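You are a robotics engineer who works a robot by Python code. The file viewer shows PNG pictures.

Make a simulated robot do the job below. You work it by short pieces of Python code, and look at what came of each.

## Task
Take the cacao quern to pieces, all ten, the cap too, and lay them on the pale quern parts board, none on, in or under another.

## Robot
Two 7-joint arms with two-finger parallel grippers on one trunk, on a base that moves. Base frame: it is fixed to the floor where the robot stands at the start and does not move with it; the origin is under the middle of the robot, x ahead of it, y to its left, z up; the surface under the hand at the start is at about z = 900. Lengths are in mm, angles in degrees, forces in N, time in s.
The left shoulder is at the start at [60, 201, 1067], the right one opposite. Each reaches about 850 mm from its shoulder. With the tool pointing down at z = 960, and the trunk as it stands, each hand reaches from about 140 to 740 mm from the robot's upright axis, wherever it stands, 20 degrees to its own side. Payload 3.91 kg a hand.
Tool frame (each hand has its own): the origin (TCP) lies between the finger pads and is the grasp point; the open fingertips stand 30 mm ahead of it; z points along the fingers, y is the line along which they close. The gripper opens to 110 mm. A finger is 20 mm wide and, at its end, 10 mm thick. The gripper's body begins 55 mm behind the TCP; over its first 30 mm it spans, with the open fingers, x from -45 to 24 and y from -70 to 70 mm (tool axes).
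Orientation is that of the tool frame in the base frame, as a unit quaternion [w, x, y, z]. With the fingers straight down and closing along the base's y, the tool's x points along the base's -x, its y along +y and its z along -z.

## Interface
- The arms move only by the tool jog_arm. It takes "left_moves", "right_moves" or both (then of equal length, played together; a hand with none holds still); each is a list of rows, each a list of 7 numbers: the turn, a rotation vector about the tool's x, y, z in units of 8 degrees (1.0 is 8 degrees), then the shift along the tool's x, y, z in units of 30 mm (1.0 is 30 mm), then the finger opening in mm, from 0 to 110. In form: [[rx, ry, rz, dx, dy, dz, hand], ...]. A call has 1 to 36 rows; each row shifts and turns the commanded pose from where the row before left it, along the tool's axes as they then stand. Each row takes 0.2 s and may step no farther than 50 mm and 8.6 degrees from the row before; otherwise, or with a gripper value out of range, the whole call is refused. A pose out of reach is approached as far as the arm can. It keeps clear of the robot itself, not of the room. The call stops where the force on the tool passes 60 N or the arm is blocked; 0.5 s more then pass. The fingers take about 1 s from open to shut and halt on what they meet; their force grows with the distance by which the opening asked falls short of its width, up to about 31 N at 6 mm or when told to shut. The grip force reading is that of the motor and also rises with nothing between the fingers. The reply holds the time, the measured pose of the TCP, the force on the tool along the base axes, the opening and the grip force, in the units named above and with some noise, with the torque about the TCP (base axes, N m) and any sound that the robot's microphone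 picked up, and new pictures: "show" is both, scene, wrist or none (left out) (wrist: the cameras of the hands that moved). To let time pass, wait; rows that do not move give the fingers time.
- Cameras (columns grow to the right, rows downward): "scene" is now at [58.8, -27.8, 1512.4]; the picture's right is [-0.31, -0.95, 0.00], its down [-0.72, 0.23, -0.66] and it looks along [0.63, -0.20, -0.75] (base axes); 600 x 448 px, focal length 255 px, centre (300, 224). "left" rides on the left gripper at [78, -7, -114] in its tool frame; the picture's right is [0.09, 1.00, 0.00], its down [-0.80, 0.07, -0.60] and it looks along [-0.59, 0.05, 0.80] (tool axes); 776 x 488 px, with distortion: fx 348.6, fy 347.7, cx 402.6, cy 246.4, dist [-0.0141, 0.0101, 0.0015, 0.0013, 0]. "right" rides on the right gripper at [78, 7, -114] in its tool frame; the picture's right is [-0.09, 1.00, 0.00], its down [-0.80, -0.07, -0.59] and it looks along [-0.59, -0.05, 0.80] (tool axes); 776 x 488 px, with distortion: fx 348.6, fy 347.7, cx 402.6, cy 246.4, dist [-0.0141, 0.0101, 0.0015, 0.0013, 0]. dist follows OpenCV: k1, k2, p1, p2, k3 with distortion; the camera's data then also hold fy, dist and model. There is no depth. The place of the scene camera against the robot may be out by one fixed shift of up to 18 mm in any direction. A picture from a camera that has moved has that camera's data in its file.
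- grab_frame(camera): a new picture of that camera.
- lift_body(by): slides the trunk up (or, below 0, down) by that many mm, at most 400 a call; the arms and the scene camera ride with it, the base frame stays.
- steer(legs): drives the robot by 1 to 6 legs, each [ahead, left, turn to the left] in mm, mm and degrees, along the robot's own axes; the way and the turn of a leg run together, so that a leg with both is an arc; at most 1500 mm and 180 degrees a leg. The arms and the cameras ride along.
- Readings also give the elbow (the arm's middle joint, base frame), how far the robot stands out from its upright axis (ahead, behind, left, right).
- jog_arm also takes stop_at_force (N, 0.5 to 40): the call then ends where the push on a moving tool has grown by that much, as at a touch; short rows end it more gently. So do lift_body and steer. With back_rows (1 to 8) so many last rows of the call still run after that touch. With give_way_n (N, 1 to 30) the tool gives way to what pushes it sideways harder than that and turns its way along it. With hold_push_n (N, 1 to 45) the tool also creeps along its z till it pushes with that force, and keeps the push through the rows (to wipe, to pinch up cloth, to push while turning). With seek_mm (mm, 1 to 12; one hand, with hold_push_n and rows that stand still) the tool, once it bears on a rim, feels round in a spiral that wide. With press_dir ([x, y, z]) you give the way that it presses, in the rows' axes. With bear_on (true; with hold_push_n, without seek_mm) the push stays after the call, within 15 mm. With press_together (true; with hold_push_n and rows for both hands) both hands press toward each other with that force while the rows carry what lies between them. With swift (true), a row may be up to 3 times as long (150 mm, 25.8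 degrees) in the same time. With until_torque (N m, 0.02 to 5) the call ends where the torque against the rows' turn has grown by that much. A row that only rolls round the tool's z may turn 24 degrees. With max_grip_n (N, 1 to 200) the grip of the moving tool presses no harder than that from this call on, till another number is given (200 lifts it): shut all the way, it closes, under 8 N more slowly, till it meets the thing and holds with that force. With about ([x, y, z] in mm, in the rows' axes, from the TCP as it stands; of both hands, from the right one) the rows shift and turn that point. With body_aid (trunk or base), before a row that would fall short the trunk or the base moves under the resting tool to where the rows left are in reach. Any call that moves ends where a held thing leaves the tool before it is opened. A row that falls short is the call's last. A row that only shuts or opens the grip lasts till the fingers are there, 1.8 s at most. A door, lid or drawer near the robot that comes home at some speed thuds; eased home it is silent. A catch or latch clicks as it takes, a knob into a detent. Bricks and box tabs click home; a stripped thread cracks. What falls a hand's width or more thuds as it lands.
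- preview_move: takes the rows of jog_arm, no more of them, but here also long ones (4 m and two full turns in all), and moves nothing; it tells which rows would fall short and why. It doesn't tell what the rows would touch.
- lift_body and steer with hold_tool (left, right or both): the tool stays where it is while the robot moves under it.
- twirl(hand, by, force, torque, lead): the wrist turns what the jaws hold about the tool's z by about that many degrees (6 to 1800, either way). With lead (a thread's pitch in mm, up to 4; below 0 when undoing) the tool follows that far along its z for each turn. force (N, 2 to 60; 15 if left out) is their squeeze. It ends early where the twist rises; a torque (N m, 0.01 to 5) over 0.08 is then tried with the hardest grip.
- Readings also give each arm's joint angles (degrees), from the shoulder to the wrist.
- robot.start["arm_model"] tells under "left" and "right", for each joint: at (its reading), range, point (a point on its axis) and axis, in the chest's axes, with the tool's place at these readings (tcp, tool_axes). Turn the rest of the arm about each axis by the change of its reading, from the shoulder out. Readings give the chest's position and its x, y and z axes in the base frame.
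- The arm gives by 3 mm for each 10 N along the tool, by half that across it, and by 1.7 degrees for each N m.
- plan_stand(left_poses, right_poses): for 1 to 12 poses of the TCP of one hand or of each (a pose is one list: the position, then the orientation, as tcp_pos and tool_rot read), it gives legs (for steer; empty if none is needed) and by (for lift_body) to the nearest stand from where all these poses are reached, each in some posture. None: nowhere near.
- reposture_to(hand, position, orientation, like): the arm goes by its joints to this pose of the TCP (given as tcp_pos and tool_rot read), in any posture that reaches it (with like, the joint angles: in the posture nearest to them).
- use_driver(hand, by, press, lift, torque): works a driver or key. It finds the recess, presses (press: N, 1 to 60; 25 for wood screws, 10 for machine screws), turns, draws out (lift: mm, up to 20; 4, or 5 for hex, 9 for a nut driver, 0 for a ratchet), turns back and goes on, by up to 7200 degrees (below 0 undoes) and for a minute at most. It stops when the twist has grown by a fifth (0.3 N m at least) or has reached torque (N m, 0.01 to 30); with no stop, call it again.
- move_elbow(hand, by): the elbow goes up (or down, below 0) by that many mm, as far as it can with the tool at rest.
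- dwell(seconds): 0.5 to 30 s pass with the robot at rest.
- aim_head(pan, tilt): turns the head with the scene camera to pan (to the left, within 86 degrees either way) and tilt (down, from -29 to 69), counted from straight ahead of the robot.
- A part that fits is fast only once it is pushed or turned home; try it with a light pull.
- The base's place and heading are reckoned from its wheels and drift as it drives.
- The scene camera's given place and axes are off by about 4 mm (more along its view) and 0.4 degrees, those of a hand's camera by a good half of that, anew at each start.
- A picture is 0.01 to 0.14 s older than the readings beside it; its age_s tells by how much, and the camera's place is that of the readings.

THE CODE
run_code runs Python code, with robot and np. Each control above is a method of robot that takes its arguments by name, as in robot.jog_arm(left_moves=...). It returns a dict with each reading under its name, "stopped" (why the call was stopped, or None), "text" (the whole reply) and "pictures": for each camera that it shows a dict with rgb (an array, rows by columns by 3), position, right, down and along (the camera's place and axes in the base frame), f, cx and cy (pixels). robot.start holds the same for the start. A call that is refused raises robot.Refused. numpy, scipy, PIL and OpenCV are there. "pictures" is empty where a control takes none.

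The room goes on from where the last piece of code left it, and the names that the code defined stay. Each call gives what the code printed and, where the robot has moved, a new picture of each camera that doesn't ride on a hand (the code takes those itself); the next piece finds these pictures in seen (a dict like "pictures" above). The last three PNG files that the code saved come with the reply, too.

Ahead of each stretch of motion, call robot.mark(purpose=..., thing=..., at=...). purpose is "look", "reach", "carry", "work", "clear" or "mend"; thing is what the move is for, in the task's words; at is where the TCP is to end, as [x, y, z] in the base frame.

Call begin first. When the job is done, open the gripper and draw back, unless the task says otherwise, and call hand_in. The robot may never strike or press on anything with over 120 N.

Request:
begin()

```text
The code runs in /workdir/runs/start0.
t: 0.0
left_tcp_pos: [419.4, 152.1, 1238.7]
left_tool_rot: [-0.001, 0.0, 1.0, 0.0]
left_ft_force: [-0.8, -0.1, 0.4]
left_torque: [-0.01, -0.01, 0.02]
left_opening: 109.9
left_finger_force: 0.0
left_joint angles: [-25.0, 14.9, 1.7, 72.9, -18.6, 101.0, 24.6]
left_elbow: [136.3, 279.6, 1388.3]
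right_tcp_pos: [419.1, -154.4, 1234.7]
right_tool_rot: [-0.001, 0.0, 1.0, 0.0]
right_ft_force: [-1.0, 0.5, -1.2]
right_torque: [0.03, 0.01, -0.03]
right_opening: 110.4
right_finger_force: 0.0
right_joint angles: [-22.4, 14.3, 4.6, 74.3, -19.3, 100.2, 24.9]
right_elbow: [137.4, -283.8, 1385.3]
trunk travel left (down, up): [-511.0, 79.0]
robot x, y, heading: [2.0, 1.9, -0.1]
stands out: [469.0, 287.0, 354.0, 359.0]
chest position: [0.7, 0.9, 1067.0]
chest axes: [[1.0, 0.0, -0.0015], [0.0, 1.0, 0.0], [0.0015, 0.0, 1.0]]
head pan, tilt: [-17.8, 48.8]
at 0 s; pictures: scene
```

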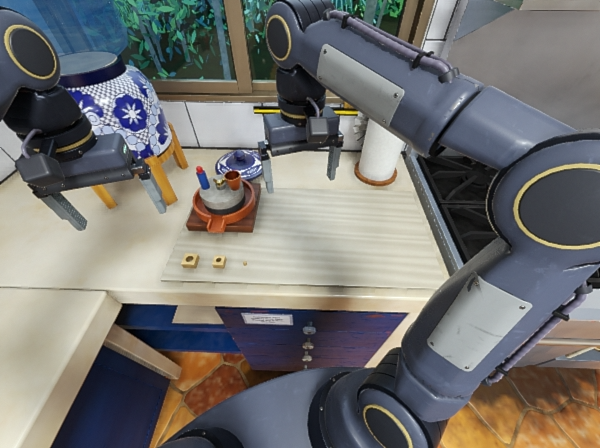

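```python
from PIL import Image
import cv2
print(robot.start.keys())
def save(p,name,scale=1,crop=None):
    im=p['rgb']
    if crop: 
        x0,y0,x1,y1=crop; im=im[y0:y1,x0:x1]
    im=Image.fromarray(np.asarray(im).astype(np.uint8))
    if scale!=1: im=im.resize((int(im.width*scale),int(im.height*scale)),Image.LANCZOS)
    im.save(name)
P={}
for c in ['scene','left','right']:
    r=robot.grab_frame(camera=c)
    P[c]=r['pictures'][c]
    print({k:v for k,v in P[c].items() if k!='rgb'})
save(P['scene'],'s.png',5,(150,130,330,300))
save(P['left'],'l.png',1.5)
save(P['right'],'r.png',1.5)
print(robot.start['arm_model'])
```

```text
dict_keys(['stopped', 'text', 't', 'left_tcp_pos', 'left_tool_rot', 'left_ft_force', 'left_torque', 'left_opening', 'left_finger_force', 'left_joint angles', 'left_elbow', 'right_tcp_pos', 'right_tool_rot', 'right_ft_force', 'right_torque', 'right_opening', 'right_finger_force', 'right_joint angles', 'right_elbow', 'trunk travel left (down, up)', 'robot x, y, heading', 'stands out', 'chest position', 'chest axes', 'head pan, tilt', 'pictures', 'arm_model'])
{'position': array([  58.8,  -27.8, 1512.4]), 'right': array([-3.054e-01, -9.522e-01,  4.000e-04]), 'down': array([-0.7172,  0.2297, -0.6579]), 'along': array([ 0.6264, -0.2012, -0.7531]), 'f': 255.0, 'cx': 300.0, 'cy': 224.0, 'age_s': 0.052}
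{'position': array([ 341.5,  144.5, 1354.2]), 'right': array([-8.85e-02,  9.96e-01, -3.00e-04]), 'down': array([0.8009, 0.0714, 0.5946]), 'along': array([ 0.5923,  0.0524, -0.8041]), 'f': 348.6, 'cx': 402.6, 'cy': 246.4, 'fy': 347.7, 'dist': array([-0.0141,  0.0101,  0.0015,  0.0013,  0.    ]), 'model': 'radial', 'age_s': 0.046}
{'position': array([ 340.4, -148.4, 1349.9]), 'right': array([8.830e-02, 9.961e-01, 9.000e-04]), 'down': array([ 0.8012, -0.0716,  0.5941]), 'along': array([ 0.5918, -0.0518, -0.8044]), 'f': 348.6, 'cx': 402.6, 'cy': 246.4, 'fy': 347.7, 'dist': array([-0.0141,  0.0101,  0.0015,  0.0013,  0.    ]), 'model': 'radial', 'age_s': 0.045}
{'left': {'at': [-25.03, 14.89, 1.74, 72.86, -18.64, 100.97, 24.57], 'range': [[-129.0, 129.0], [-84.0, 118.0], [-147.0, 147.0], [2.0, 152.0], [-164.0, 164.0], [-115.0, 115.0], [-172.0, 172.0]], 'point': [[58.6, 146.2, -150.9], [58.4, 201.4, 0.3], [81.8, 224.7, 96.2], [136.6, 278.9, 319.9], [225.7, 238.2, 339.1], [415.0, 151.6, 379.9], [415.2, 151.6, 309.9]], 'axis': [[-0.0014, 0.3429, 0.9394], [0.4236, 0.8511, -0.3101], [-0.2314, -0.2293, -0.9455], [0.45, 0.8364, -0.313], [-0.8924, 0.4082, -0.1922], [0.4158, 0.9094, 0.0008], [-0.0021, 0.0001, 1.0]], 'slides': [False, False, False, False, False, False, False], 'tcp': [415.4, 151.5, 174.9], 'tool_axes': [[-1.0, 0.0001, -0.0021], [0.0001, 1.0, -0.0001], [0.0021, -0.0001, -1.0]]}, 'right': {'at': [-22.37, 14.35, 4.56, 74.28, -19.25, 100.2, 24.89], 'range': [[-129.0, 129.0], [-84.0, 118.0], [-147.0, 147.0], [2.0, 152.0], [-164.0, 164.0], [-115.0, 115.0], [-172.0, 172.0]], 'point': [[58.6, -146.2, -150.9], [58.4, -201.4, 0.3], [81.4, -226.1, 95.9], [135.3, -283.7, 319.0], [224.4, -242.4, 336.8], [413.8, -154.5, 374.8], [413.9, -154.5, 304.8]], 'axis': [[0.0014, 0.3429, -0.9394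], [-0.381, 0.8687, 0.3165], [0.2277, -0.2436, 0.9428], [-0.451, 0.8317, 0.3238], [0.8924, 0.4142, 0.1789], [-0.4209, 0.9071, -0.0006], [0.002, 0.0002, -1.0]], 'slides': [False, False, False, False, False, False, False], 'tcp': [414.2, -154.4, 169.8], 'tool_axes': [[-1.0, 0.0, -0.002], [0.0, 1.0, 0.0002], [0.002, 0.0002, -1.0]]}}
at 0 s; pictures: s.png, l.png, r.png
```

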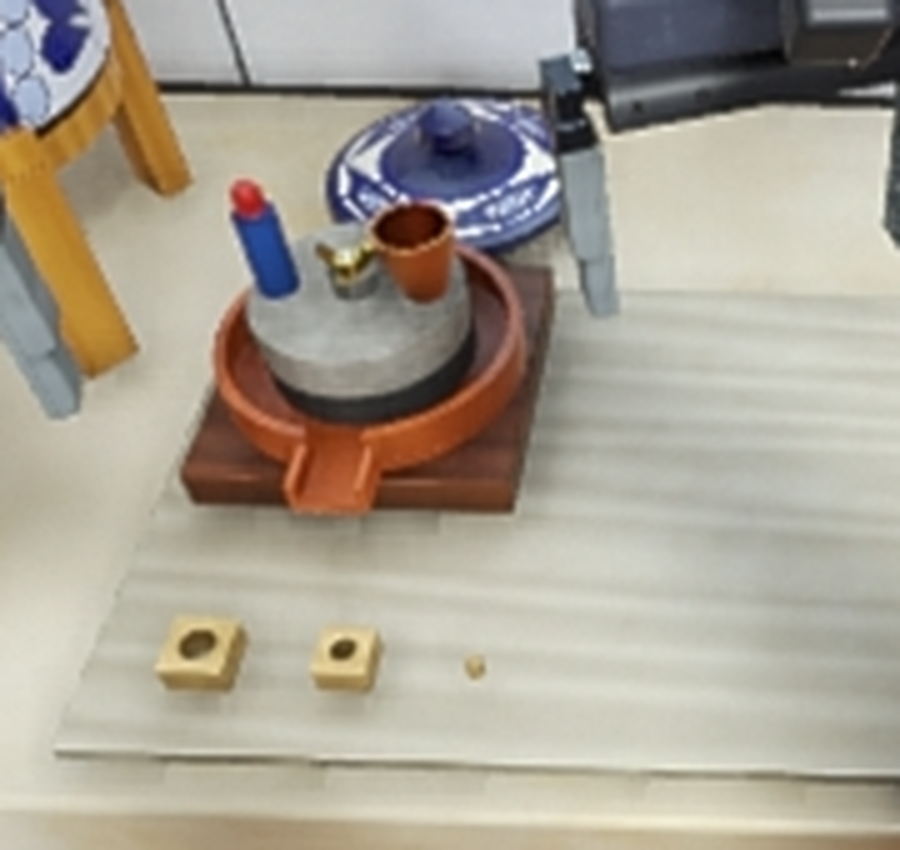

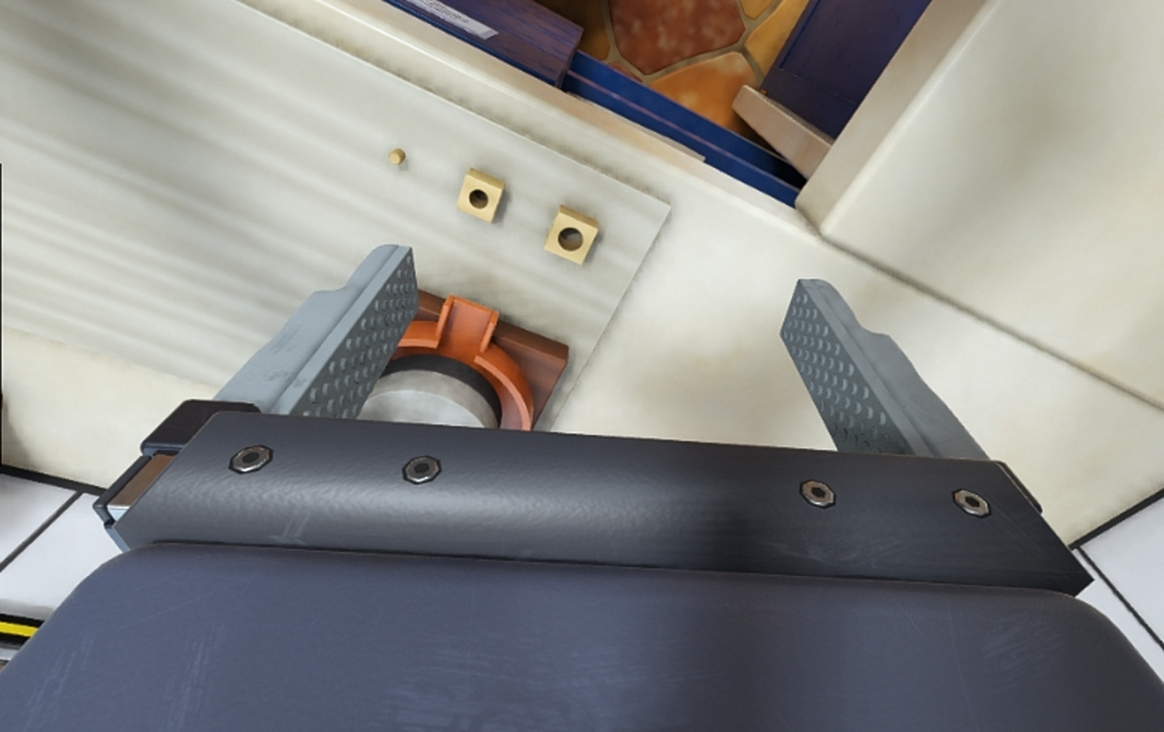

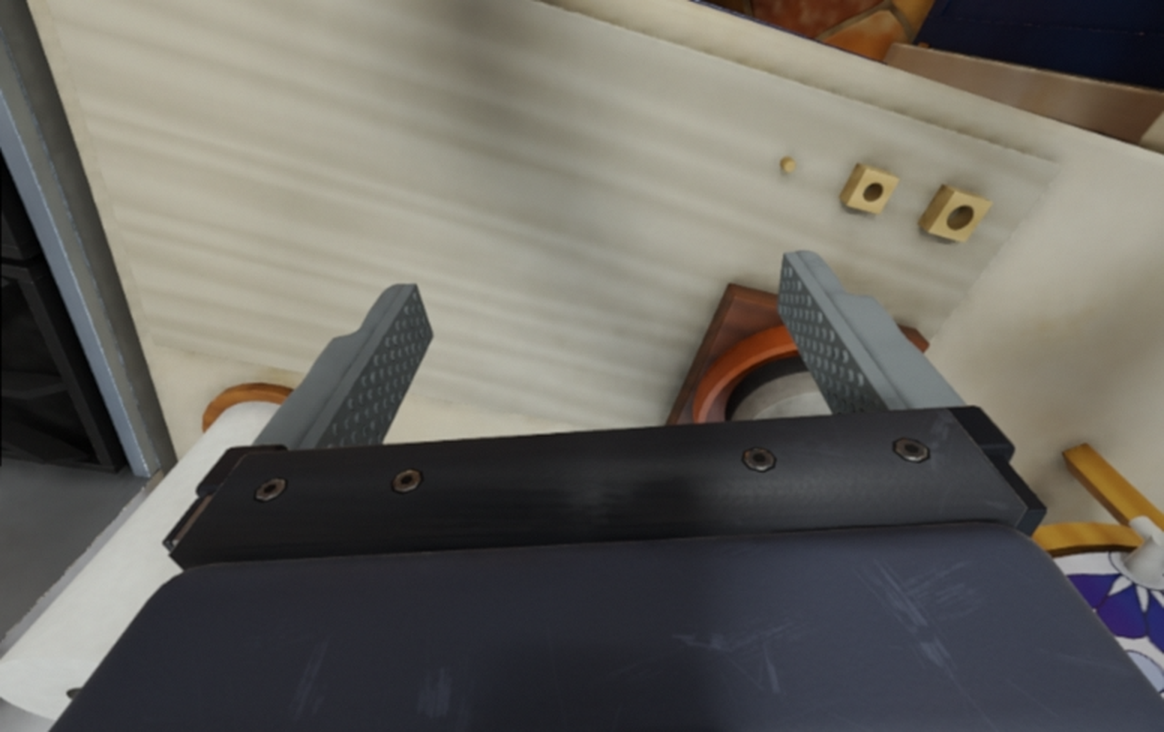

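```python
def avg(cam,n=8):
    fs=[robot.grab_frame(camera=cam)['pictures'][cam] for _ in range(n)]
    p=dict(fs[-1]); p['rgb']=np.mean([f['rgb'].astype(float) for f in fs],0)
    for k in ['position','right','down','along']: p[k]=np.mean([f[k] for f in fs],0)
    return p
def ray(p,u,v):
    if 'dist' in p:
        K=np.array([[p['f'],0,p['cx']],[0,p['fy'],p['cy']],[0,0,1]])
        x,y=cv2.undistortPoints(np.array([[[u,v]]],float),K,np.array(p['dist'],float))[0,0]
    else:
        x,y=(u-p['cx'])/p['f'],(v-p['cy'])/p['f']
    d=x*np.array(p['right'])+y*np.array(p['down'])+np.array(p['along'])
    return np.array(p['position']),d/np.linalg.norm(d)
def atz(p,u,v,z):
    o,d=ray(p,u,v); return o+d*(z-o[2])/d[2]
def proj(p,X):
    X=np.atleast_2d(np.array(X,float))-p['position']
    c=np.stack([X@p['right'],X@p['down'],X@p['along']],1)
    if 'dist' in p:
        K=np.array([[p['f'],0,p['cx']],[0,p['fy'],p['cy']],[0,0,1]])
        return cv2.projectPoints(c,np.zeros(3),np.zeros(3),K,np.array(p['dist'],float))[0][:,0]
    return np.stack([p['cx']+p['f']*c[:,0]/c[:,2],p['cy']+p['f']*c[:,1]/c[:,2]],1)
def tri(*obs):
    A=np.zeros((3,3));b=np.zeros(3);R=[]
    for p,u,v in obs:
        o,d=ray(p,u,v);M=np.eye(3)-np.outer(d,d);A+=M;b+=M@o;R.append((o,M))
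    X=np.linalg.solve(A,b)
    return X.round(1),[round(float(np.linalg.norm(M@(X-o))),1) for o,M in R]
S0=avg('scene',10);L0=avg('left',4);R0=avg('right',4)
save(S0,'s.png',10,(230,300,330,340))
save(S0,'s2.png',10,(180,145,275,275))
save(L0,'l.png',5,(240,80,420,300))
print(robot.grab_frame(camera='scene')['t'])
```

```text
Traceback (most recent call last):
  File "code2", line 34, in <module>
    print(robot.grab_frame(camera='scene')['t'])
          ~~~~~~~~~~~~~~~~~~~~~~~~~~~~~~~~^^^^^
KeyError: 't'
at 0 s; pictures: s.png, s2.png, l.png
```

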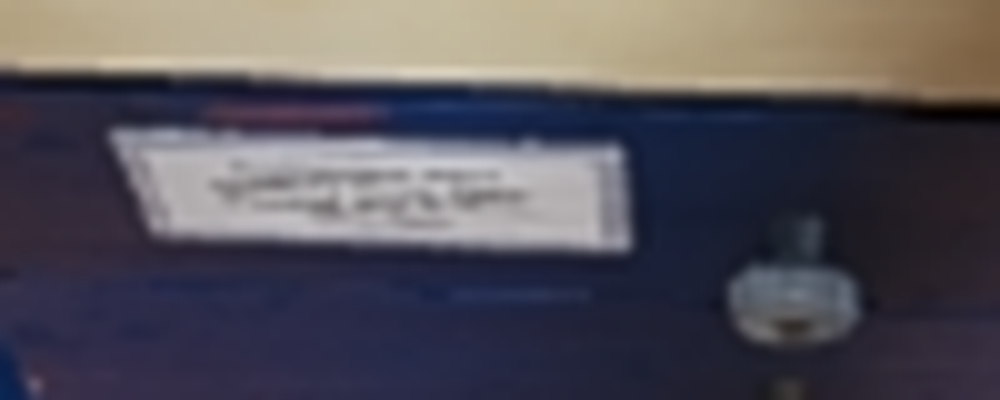

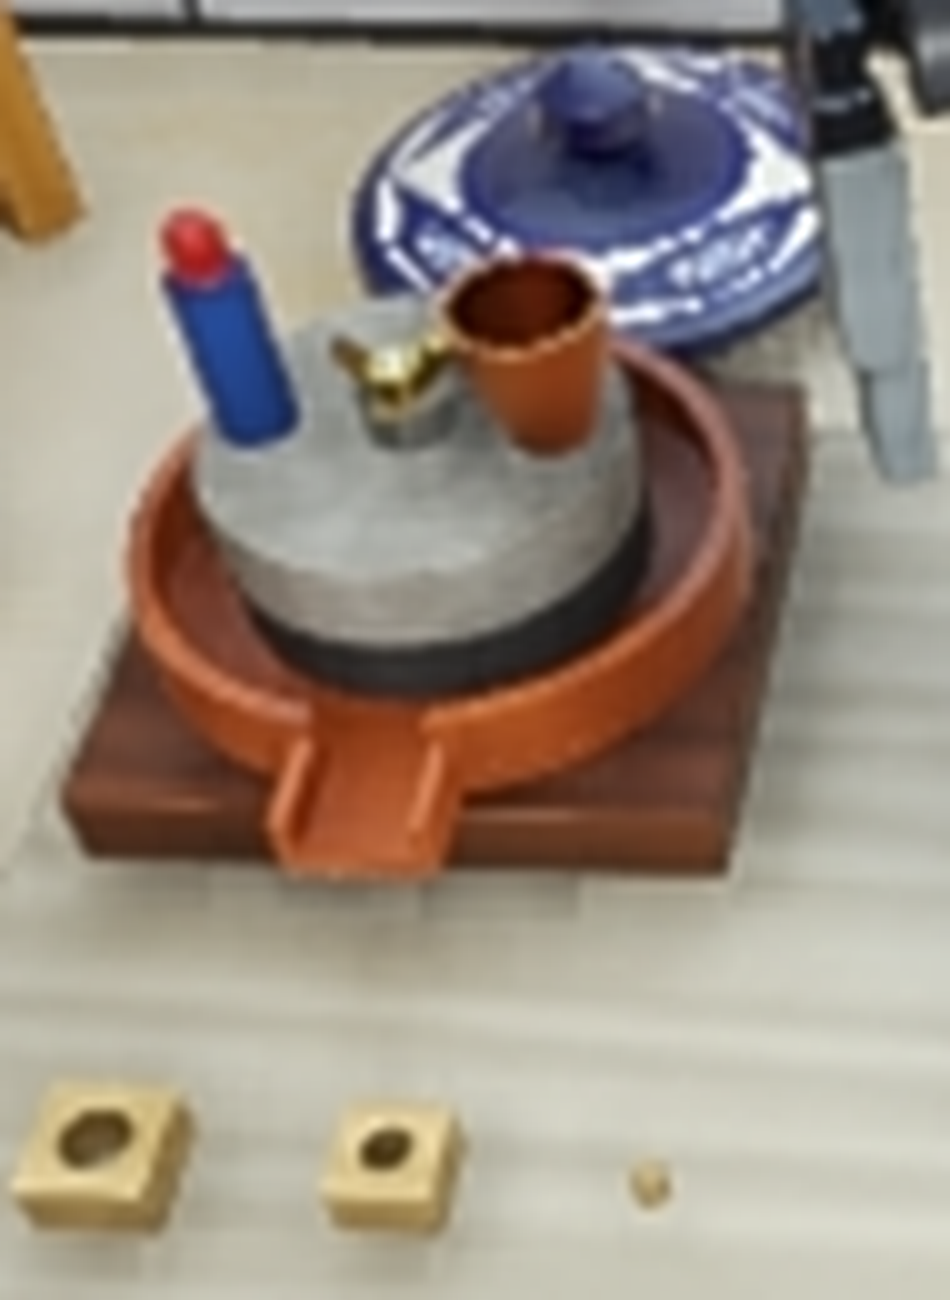

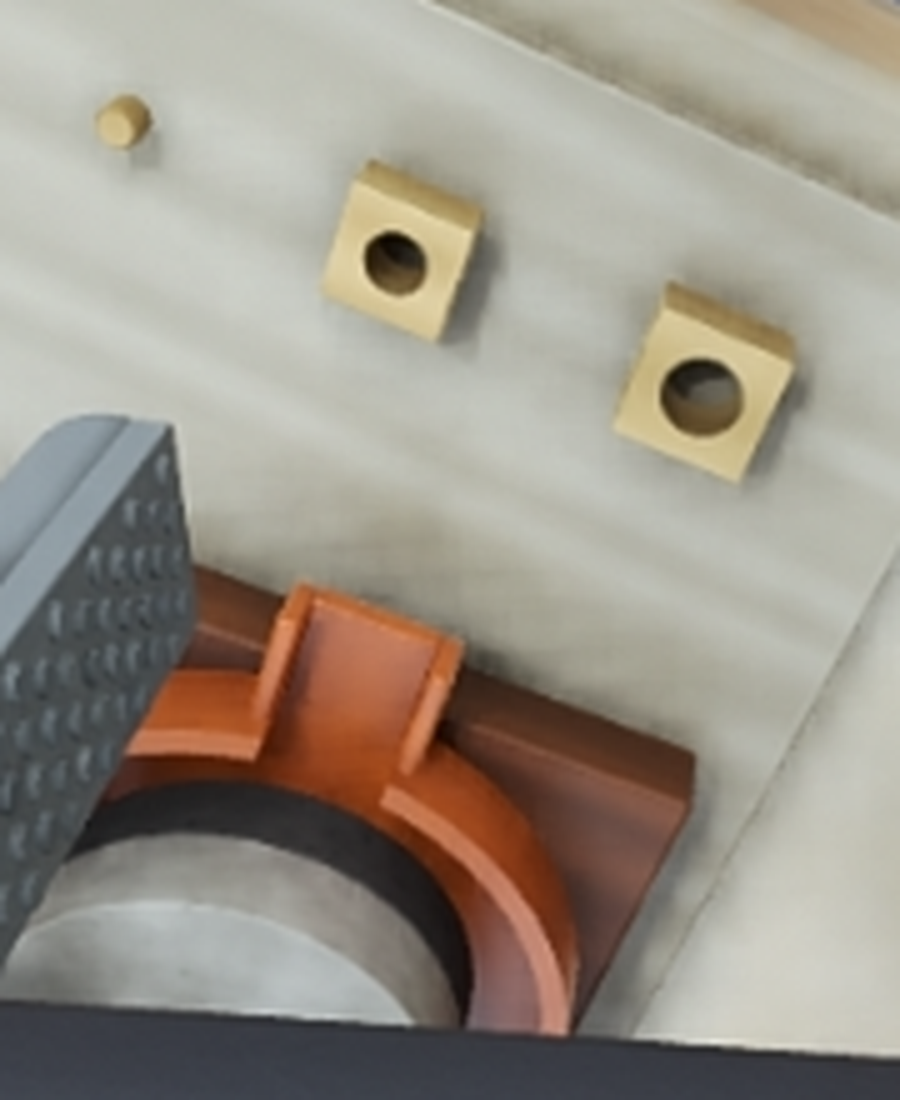

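```python
def L(u,v): return (L0,240+(u+.5)/5-.5,80+(v+.5)/5-.5)
def S(u,v): return (S0,180+(u+.5)/10-.5,145+(v+.5)/10-.5)
save(R0,'r.png',4,(430,80,730,300))
save(S0,'s.png',3,(140,120,480,320))
def R(u,v): return (R0,(u+.5)/1.5-.5,(v+.5)/1.5-.5)
for n,l,r,s in [('big',L(702,397),R(960,217),S(96,1138)),('small',L(395,263),R(873,192),S(386,1148)),('peg',L(118,128),R(787,166),S(649,1178))]:
    X,e=tri(l,r);print(n,X,e,tri(l,r,s),proj(S0,X),s[1:])
print(tri((L0,670/1.5,206/1.5),R(1063,163)))
for uv in [(161,280),(450,285),(412,188),(260,178)]:
    print(atz(S0,*uv,903))
```

```text
big [518.9 130.9 928.4] [0.4, 0.4] (array([519. , 134.8, 927.6]), [3.9, 3.0, 6.5]) [[193.08100256 257.22034047]] (189.15, 258.35)
small [490.8  54.3 929.6] [0.9, 0.9] (array([490.4,  58.5, 929.8]), [4.1, 4.2, 7.7]) [[222.60081156 258.01951291]] (218.15, 259.35)
peg [467.7 -13.  918.1] [1.0, 1.0] (array([466.9,  -8.1, 919.3]), [4.2, 5.2, 8.8]) [[249.34082485 260.80083063]] (244.45, 262.35)
(array([489.8, 214.9, 906.4]), [0.4, 0.4])
[490.07137795 222.18234111 903.        ]
[ 243.03532875 -500.707731    903.        ]
[ 606.77566272 -629.63388186  903.        ]
[ 830.71146273 -117.38411378  903.        ]
at 0 s; pictures: r.png, s.png
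```

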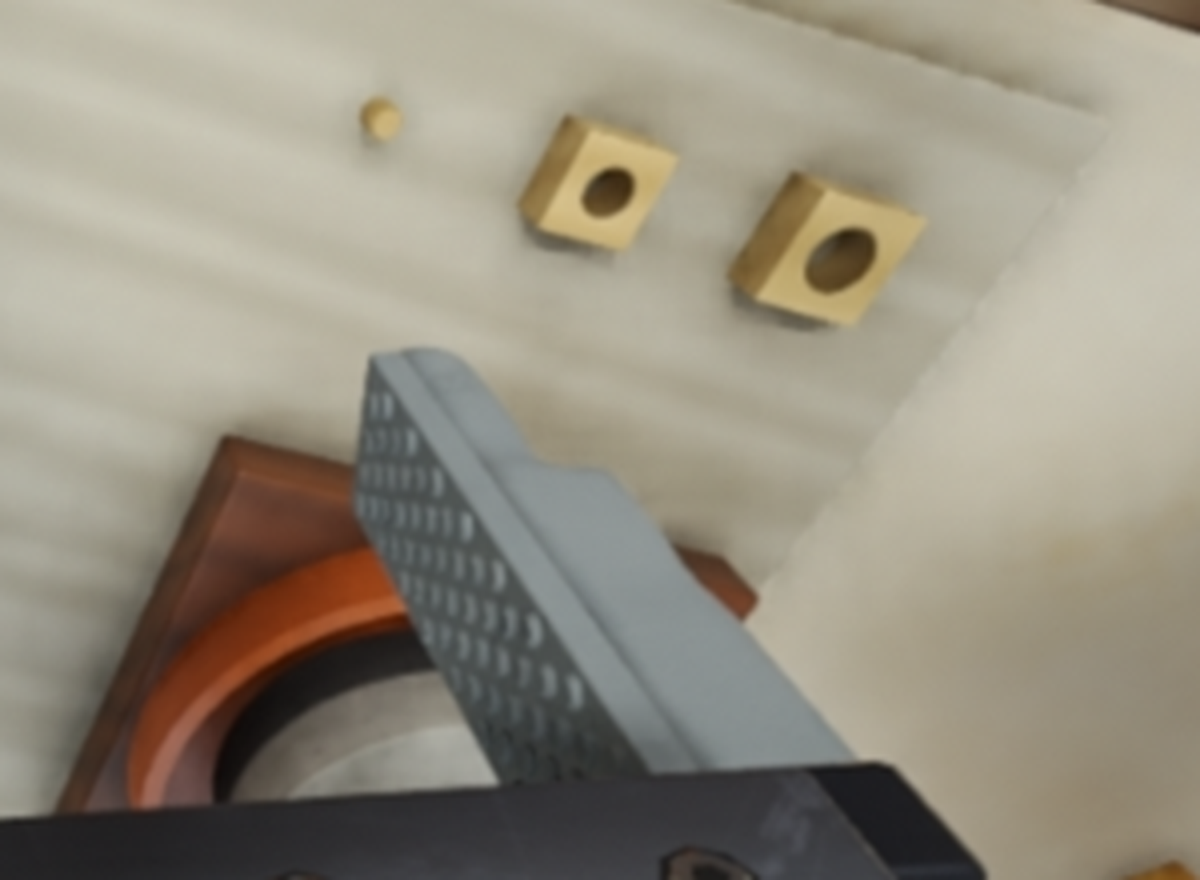

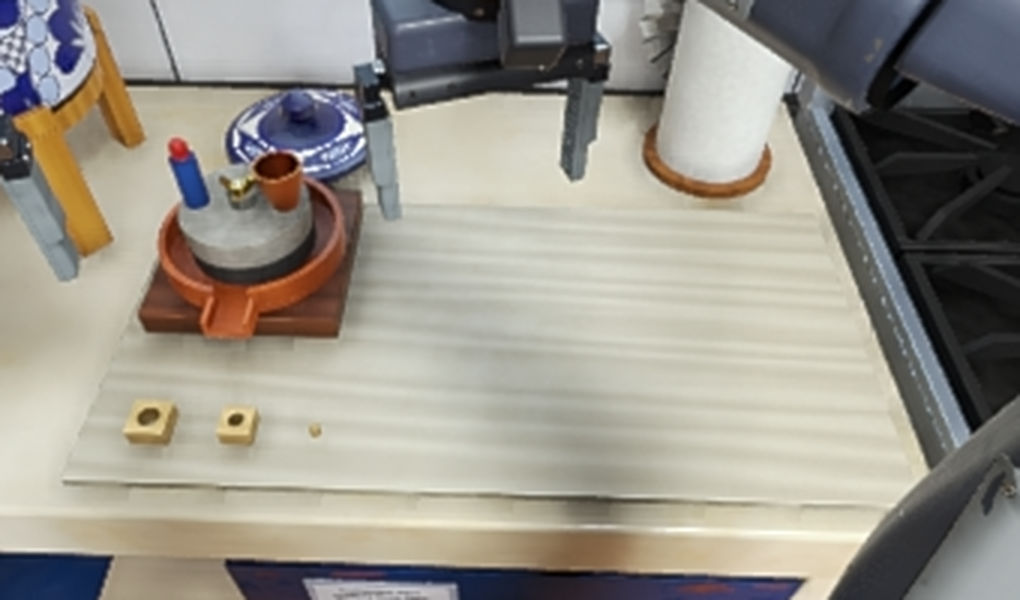

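```python
from scipy.optimize import least_squares
def R4(u,v): return (R0,430+(u+.5)/4-.5,80+(v+.5)/4-.5)
def S3(u,v): return (S0,140+(u+.5)/3-.5,120+(v+.5)/3-.5)
pts=[(L(702,397),R4(840,259),S(96,1138)),(L(395,263),R4(608,191),S(386,1148)),(L(118,128),R4(385,121),S(649,1178)),((L0,670/1.5,206/1.5),R4(1108,116),S3(64,481)),(L(690,803),R4(757,600),S(60,795))]
Xs=[tri(l,r)[0] for l,r,s in pts];print(Xs)
def res(d):
    p=dict(S0);p['position']=S0['position']+d
    return np.r_[np.concatenate([proj(p,X)[0]-np.array(s[1:]) for X,(l,r,s) in zip(Xs,pts)]),d*0.03]
d=least_squares(res,np.zeros(3)).x;print(d,res(d).round(1))
SOFF=d
Sc=dict(S0);Sc['position']=S0['position']+d
def Sx(u,v): return (Sc,)+S(u,v)[1:]
for n,uv,z in [('base FL bottom',(85,855),906),('base FR bottom',(728,875),906),('base FL top',(60,795),930),('base FR top',(730,815),930),('base BR top',(805,390),930)]:
    print(n,atz(*Sx(*uv),z).round(1))
print(tri(R4(222,437),Sx(728,875)),tri(R4(240,472),Sx(730,815)),tri(L(693,757),Sx(85,855)),tri(L(690,803),Sx(60,795)))
for uv in [(64,481),(925,508),(815,213),(365,205)]:
    print(atz(Sc,*S3(*uv)[1:],906).round(0))
print(atz(*R(155,345),906))
for z in [980,990,1000,1010,1020,1040,1060,1080]:
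    print(z,[atz(*Sx(*uv),z)[:2].round(0) for uv in [(412,420),(258,425),(552,430),(195,232),(522,300),(392,360)]])
```

```text
[array([519. , 130.9, 928. ]), array([490.7,  54.2, 929.1]), array([466.7, -12.1, 920.3]), array([490.9, 215.5, 903.1]), array([640.8, 134.1, 937.5])]
[ -6.85422307 -12.72227314   9.5635697 ] [ 0.2  0.1  0.4 -0.1  0.  -0.5 -0.8 -0.1  0.3  0.7 -0.2 -0.4  0.3]
base FL bottom [647.5 137.6 906. ]
base FR bottom [577.9 -53.3 906. ]
base FL top [651.7 137.2 930. ]
base FR top [580.7 -57.8 930. ]
base BR top [ 770.9 -121.2  930. ]
(array([573.8, -53.1, 910.9]), [0.1, 0.1]) (array([565.6, -56.2, 948.7]), [1.7, 1.7]) (array([637.2, 134. , 917.3]), [0.5, 0.5]) (array([637.2, 133.7, 943.2]), [1.0, 1.0])
[488. 212. 906.]
[ 230. -506.  906.]
[ 594. -638.  906.]
[ 774. -124.  906.]
[ 593.61071133 -633.15217952  906.        ]
980 [array([734.,  10.]), array([747.,  57.]), array([716., -33.]), array([859.,  71.]), array([786., -33.]), array([767.,  13.])]
990 [array([722.,   9.]), array([734.,  56.]), array([703., -33.]), array([844.,  69.]), array([772., -33.]), array([754.,  12.])]
1000 [array([709.,   8.]), array([721.,  54.]), array([691., -33.]), array([829.,  67.]), array([759., -33.]), array([741.,  11.])]
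1010 [array([696.,   7.]), array([708.,  52.]), array([679., -33.]), array([814.,  65.]), array([745., -33.]), array([727.,  10.])]
1020 [array([684.,   6.]), array([696.,  50.]), array([667., -33.]), array([799.,  63.]), array([732., -33.]), array([714.,   9.])]
1040 [array([659.,   4.]), array([670.,  47.]), array([642., -33.]), array([770.,  59.]), array([705., -34.]), array([688.,   7.])]
1060 [array([634.,   2.]), array([644.,  43.]), array([618., -34.]), array([740.,  55.]), array([678., -34.]), array([661.,   5.])]
1080 [array([608.,   1.]), array([619.,  39.]), array([593., -34.]), array([710.,  50.]), array([650., -34.]), array([635.,   3.])]
at 0 s; pictures: none, as the robot has not moved
```

```python
from scipy.spatial.transform import Rotation as Rot, Slerp
def q2R(q): return Rot.from_quat([q[1],q[2],q[3],q[0]])
def R2q(r):
    q=r.as_quat(); return [float(q[3]),float(q[0]),float(q[1]),float(q[2])]
DOWN=q2R([0,0,1,0])
def ori(yaw=0,pitch=0,roll=0):
    # yaw about base z; pitch>0: fingers lean forward (away from robot)
    return Rot.from_euler('z',yaw,degrees=True)*Rot.from_euler('y',-pitch,degrees=True)*Rot.from_euler('x',roll,degrees=True)*DOWN
def pose(p,r): return [float(x) for x in p]+R2q(r)
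for kw in [dict(right_poses=[pose([700,6,1050],ori(-20)),pose([700,6,1150],ori(-20))]),
           dict(left_poses=[pose([710,52,1100],ori(-20)),pose([710,52,1180],ori(-20))]),
           dict(left_poses=[pose([710,52,1100],ori(-20)),pose([710,52,1180],ori(-20))],right_poses=[pose([700,6,1050],ori(-20)),pose([700,6,1150],ori(-20))])]:
    print(robot.plan_stand(**kw))
save(S0,'s.png',2.5)
```

```text
{'stopped': None, 'text': 'legs: [[75.0, 75.0, 0.0], [0.0, 0.0, 60.0]]\nby: 0.0', 'legs': [[75.0, 75.0, 0.0], [0.0, 0.0, 60.0]], 'by': 0.0, 'pictures': {}}
{'stopped': None, 'text': 'legs: [[75.0, 75.0, 0.0], [0.0, 0.0, -60.0]]\nby: 0.0', 'legs': [[75.0, 75.0, 0.0], [0.0, 0.0, -60.0]], 'by': 0.0, 'pictures': {}}
{'stopped': None, 'text': 'legs: None\nby: None', 'legs': None, 'by': None, 'pictures': {}}
at 0 s; pictures: scene, s.png
```

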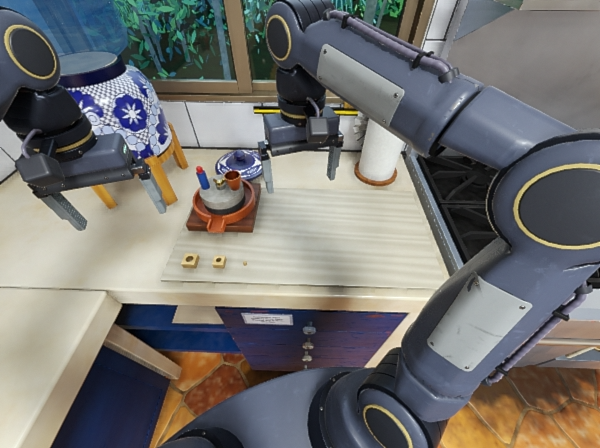

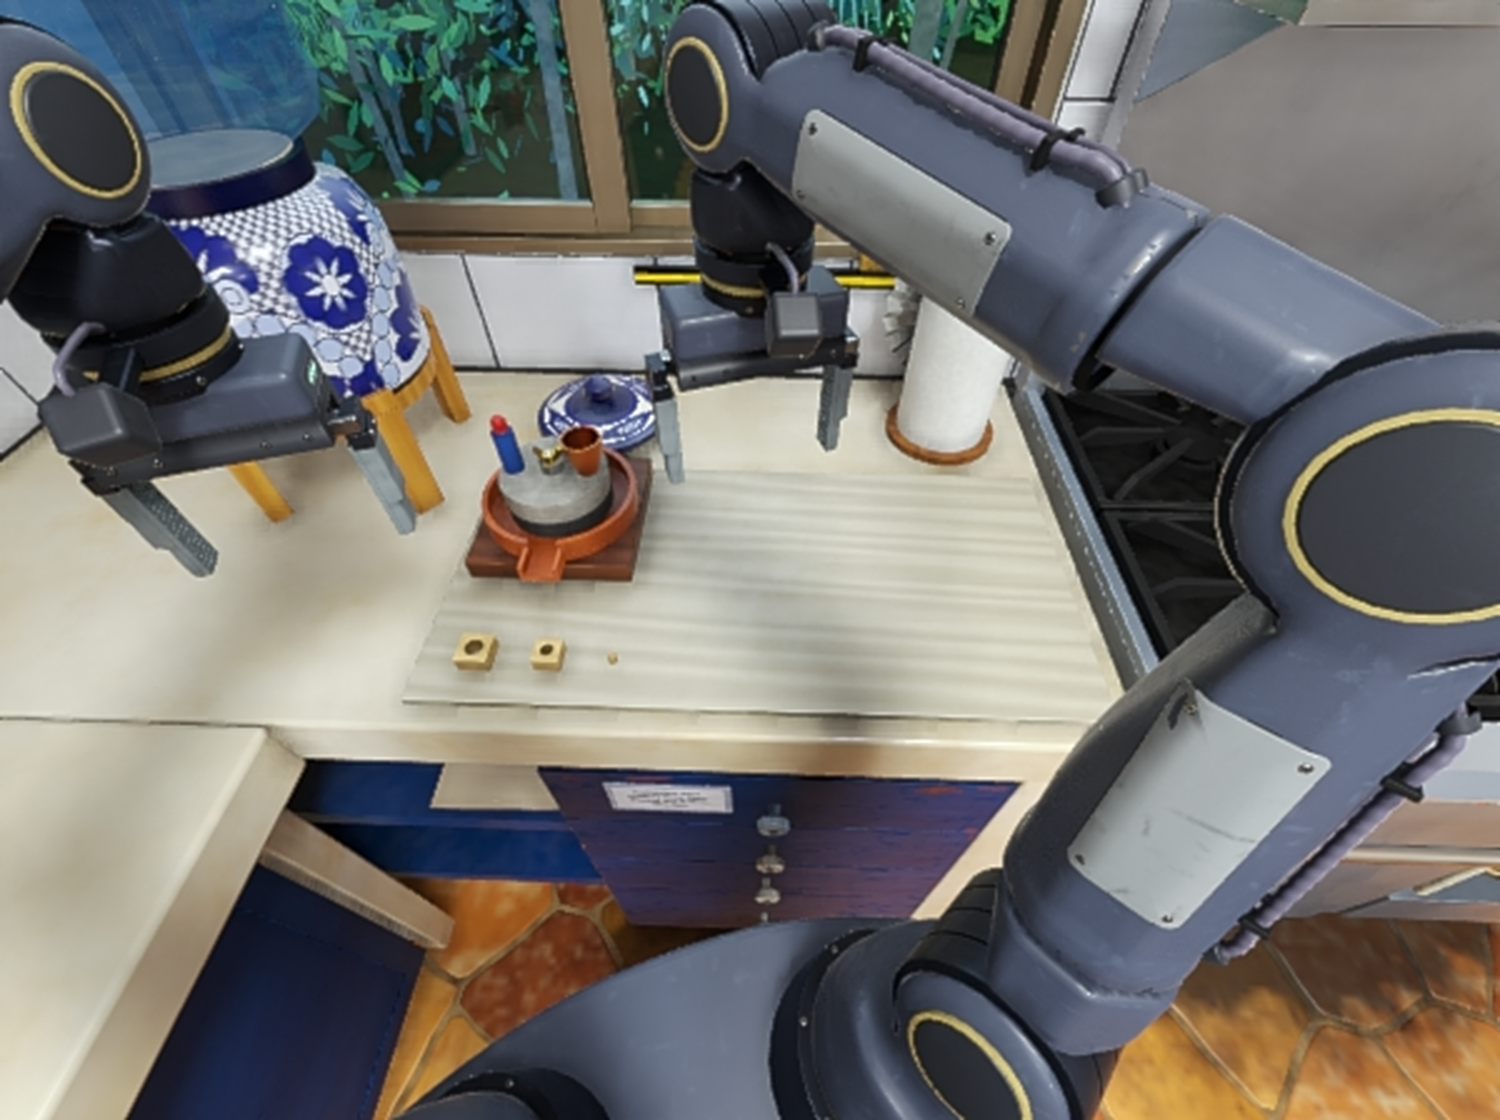

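```python
AM=robot.start['arm_model']
def fk(h,q,full=False):
    m=AM[h];T=np.eye(4);pts=[]
    for i in range(7):
        a=np.array(m['axis'][i]);a=a/np.linalg.norm(a);p=np.array(m['point'][i])
        pts.append(T[:3,:3]@p+T[:3,3])
        Rm=cv2.Rodrigues(a*np.radians(q[i]-m['at'][i]))[0]
        Ti=np.eye(4);Ti[:3,:3]=Rm;Ti[:3,3]=p-Rm@p;T=T@Ti
    pos=T[:3,:3]@np.array(m['tcp'])+T[:3,3];Rm=T[:3,:3]@np.array(m['tool_axes']).T
    return (pos,Rm,pts) if full else (pos,Rm)
def ik(h,p,r,stand,q0=None):
    x,y,hd,cz=stand
    C=Rot.from_euler('z',hd,degrees=True)
    pl=C.inv().apply(np.array(p)-[x,y,cz]);Rl=(C.inv()*r).as_matrix()
    q0=np.array(AM[h]['at'] if q0 is None else q0,float);rg=np.array(AM[h]['range'])
    def f(q):
        a,b=fk(h,q);return np.r_[a-pl,200*cv2.Rodrigues(b@Rl.T)[0].ravel(),0.01*(q-q0)]
    s=least_squares(f,np.clip(q0,rg[:,0]+4,rg[:,1]-4),bounds=(rg[:,0]+3,rg[:,1]-3),max_nfev=60)
    return s.x.round(0),round(float(np.linalg.norm(s.fun[:6])),1)
for q4 in [2,10,15,20,25,30,40]:
    q=list(AM['left']['at']);q[3]=q4;_,_,pt=fk('left',q,True);print(q4,np.linalg.norm(pt[5]-pt[1]))
TH=np.arctan2(-258,718)
EW=np.array([np.cos(TH),np.sin(TH),0]);EL=np.array([-np.sin(TH),np.cos(TH),0]);print(np.degrees(TH))
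def wl(w,l,z=0): return w*EW+l*EL+[0,0,z]
def towl(p): return np.array([np.dot(p[:2],EW[:2]),np.dot(p[:2],EL[:2])]).round(0)
for n,uv,z in [('corner',(265,728),900),('leftedge',(30,1080),900),('edge',(750,745),900),('cab',(630,925),60),('leg',(448,945),0),('stand leg',(425,510),900),('lid',(600,415),910),('towel',(940,435),910)]:
    X=atz(Sc,uv[0]/2.5,uv[1]/2.5,z);print(n,X.round(0),towl(X))
for x in [660,680,700,720,740]:
    print(x,robot.plan_stand(left_poses=[pose([x,80,1050],ori(0))],right_poses=[pose([x,6,1050],ori(0))])['text'])
```

```text
2 649.8819214727436
10 647.5124179415561
15 644.4307678313818
20 640.124452592079
25 634.6017111537171
30 627.8731114071036
40 610.8521360889068
-19.764960151197666
corner [501. 351. 900.] [353. 500.]
leftedge [238. 471. 900.] [ 65. 524.]
edge [ 328. -129.  900.] [352. -11.]
cab [406. 101.  60.] [347. 232.]
leg [499. 473.   0.] [309. 614.]
stand leg [795. 195. 900.] [682. 453.]
lid [925. -70. 910.] [895. 247.]
towel [ 715. -560.  910.] [ 862. -286.]
660 legs: [[75.0, 75.0, 0.0]]
by: 0.0
680 legs: [[75.0, 75.0, 0.0]]
by: 0.0
700 legs: None
by: None
720 legs: None
by: None
740 legs: None
by: None
at 0 s; pictures: scene
```

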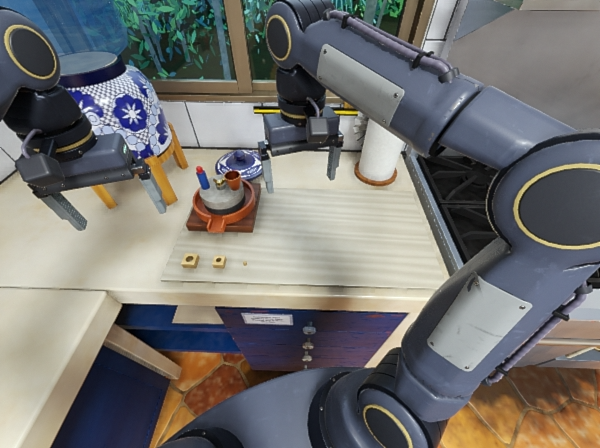

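```python
ST={}
def upd(r,show=True):
    for k,v in r.items():
        if k not in('pictures','text'): ST[k]=v
    if show: print(r['text'])
    return r
robot.mark(purpose='reach',thing='cacao quern',at=[502,-61,1300])
r=upd(robot.steer(legs=[[82,93,0]]),False);print(r['stopped'])
S1=avg('scene',8)
r=upd(robot.lift_body(by=65))
S2=avg('scene',8);L2=avg('left',4);R2=avg('right',4)
save(S1,'s.png',7,(200,140,340,300));save(L2,'l.png',1.5);save(R2,'r.png',1.5)
```

```text
None
t: 3.0
left_tcp_pos: [503.1, 243.7, 1304.0]
left_tool_rot: [-0.001, 0.0, 1.0, 0.0]
left_ft_force: [0.6, -1.0, 0.4]
left_torque: [-0.01, -0.03, -0.01]
left_opening: 109.9
left_finger_force: 0.1
left_joint angles: [-24.8, 15.0, 2.0, 72.8, -18.7, 101.0, 24.6]
left_elbow: [222.2, 371.4, 1452.7]
right_tcp_pos: [500.4, -61.1, 1299.1]
right_tool_rot: [-0.001, 0.0, 1.0, 0.0]
right_ft_force: [-0.5, 0.3, -0.8]
right_torque: [0.02, -0.02, -0.02]
right_opening: 110.4
right_finger_force: 0.1
right_joint angles: [-22.1, 14.4, 4.9, 74.3, -19.3, 100.2, 25.0]
right_elbow: [219.6, -191.0, 1449.3]
trunk travel left (down, up): [-576.0, 14.0]
robot x, y, heading: [80.3, 90.9, -0.1]
stands out: [470.0, 287.0, 354.0, 360.0]
chest position: [84.3, 93.1, 1132.1]
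chest axes: [[1.0, -0.0007, -0.0016], [0.0007, 1.0, 0.0], [0.0016, 0.0, 1.0]]
head pan, tilt: [-17.8, 48.8]
at 3 s; pictures: scene, s.png, l.png, r.png
```

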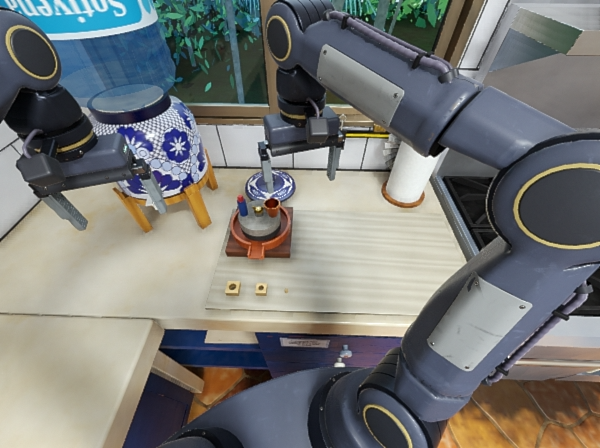

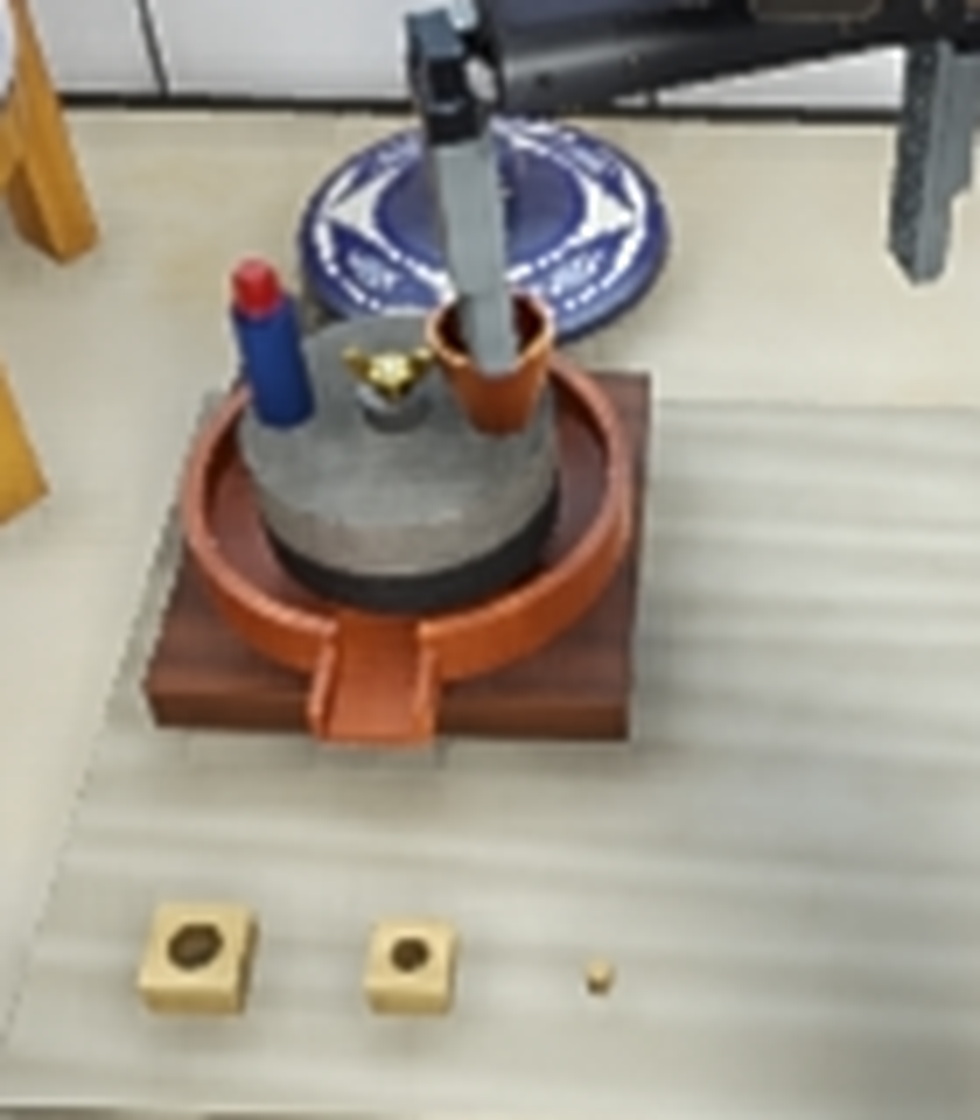

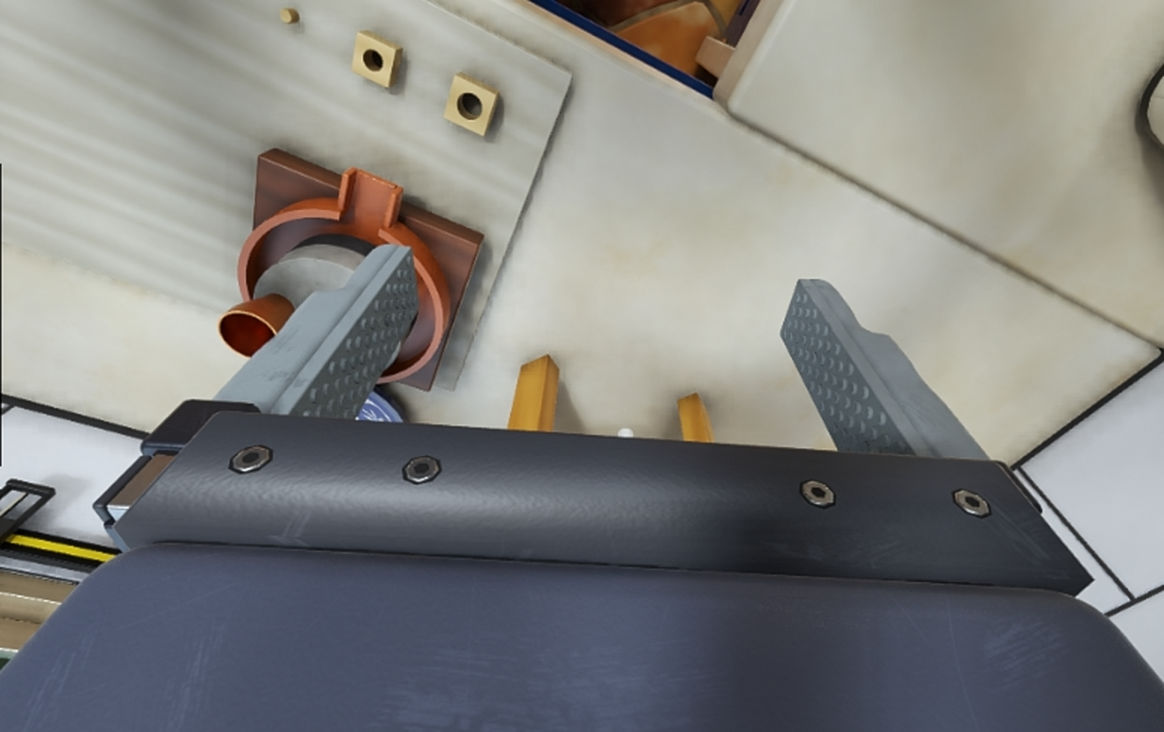

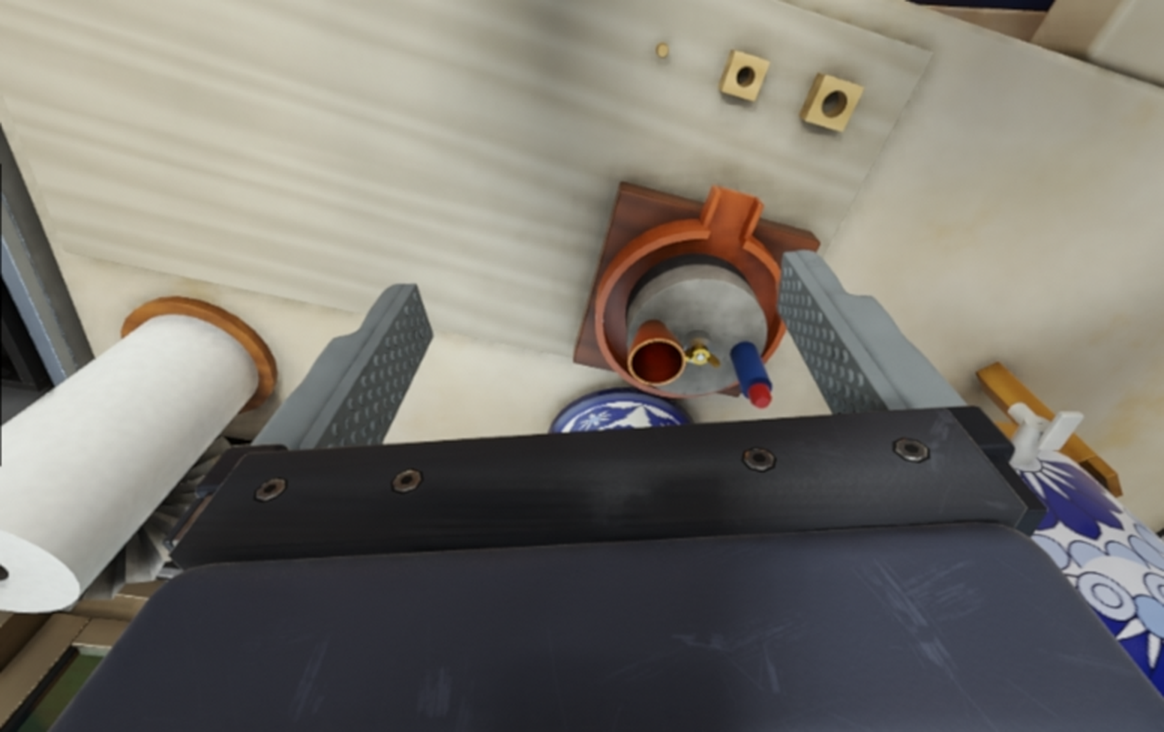

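```python
def view(p,name,scale,crop):
    save(p,name,scale,crop)
    return lambda u,v:(p,crop[0]+(u+.5)/scale-.5,crop[1]+(v+.5)/scale-.5)
def fix(p):
    p=dict(p);p['position']=p['position']+SOFF;return p
vr=view(R2,'r.png',6,(370,110,560,290));vl=view(L2,'l.png',6,(135,90,335,270));vs=view(fix(S2),'s.png',8,(210,180,310,305))
vs1=view(fix(S1),'/tmp/x.jpg',7,(200,140,340,300))
```

```text
at 3 s; pictures: r.png, l.png, s.png
```

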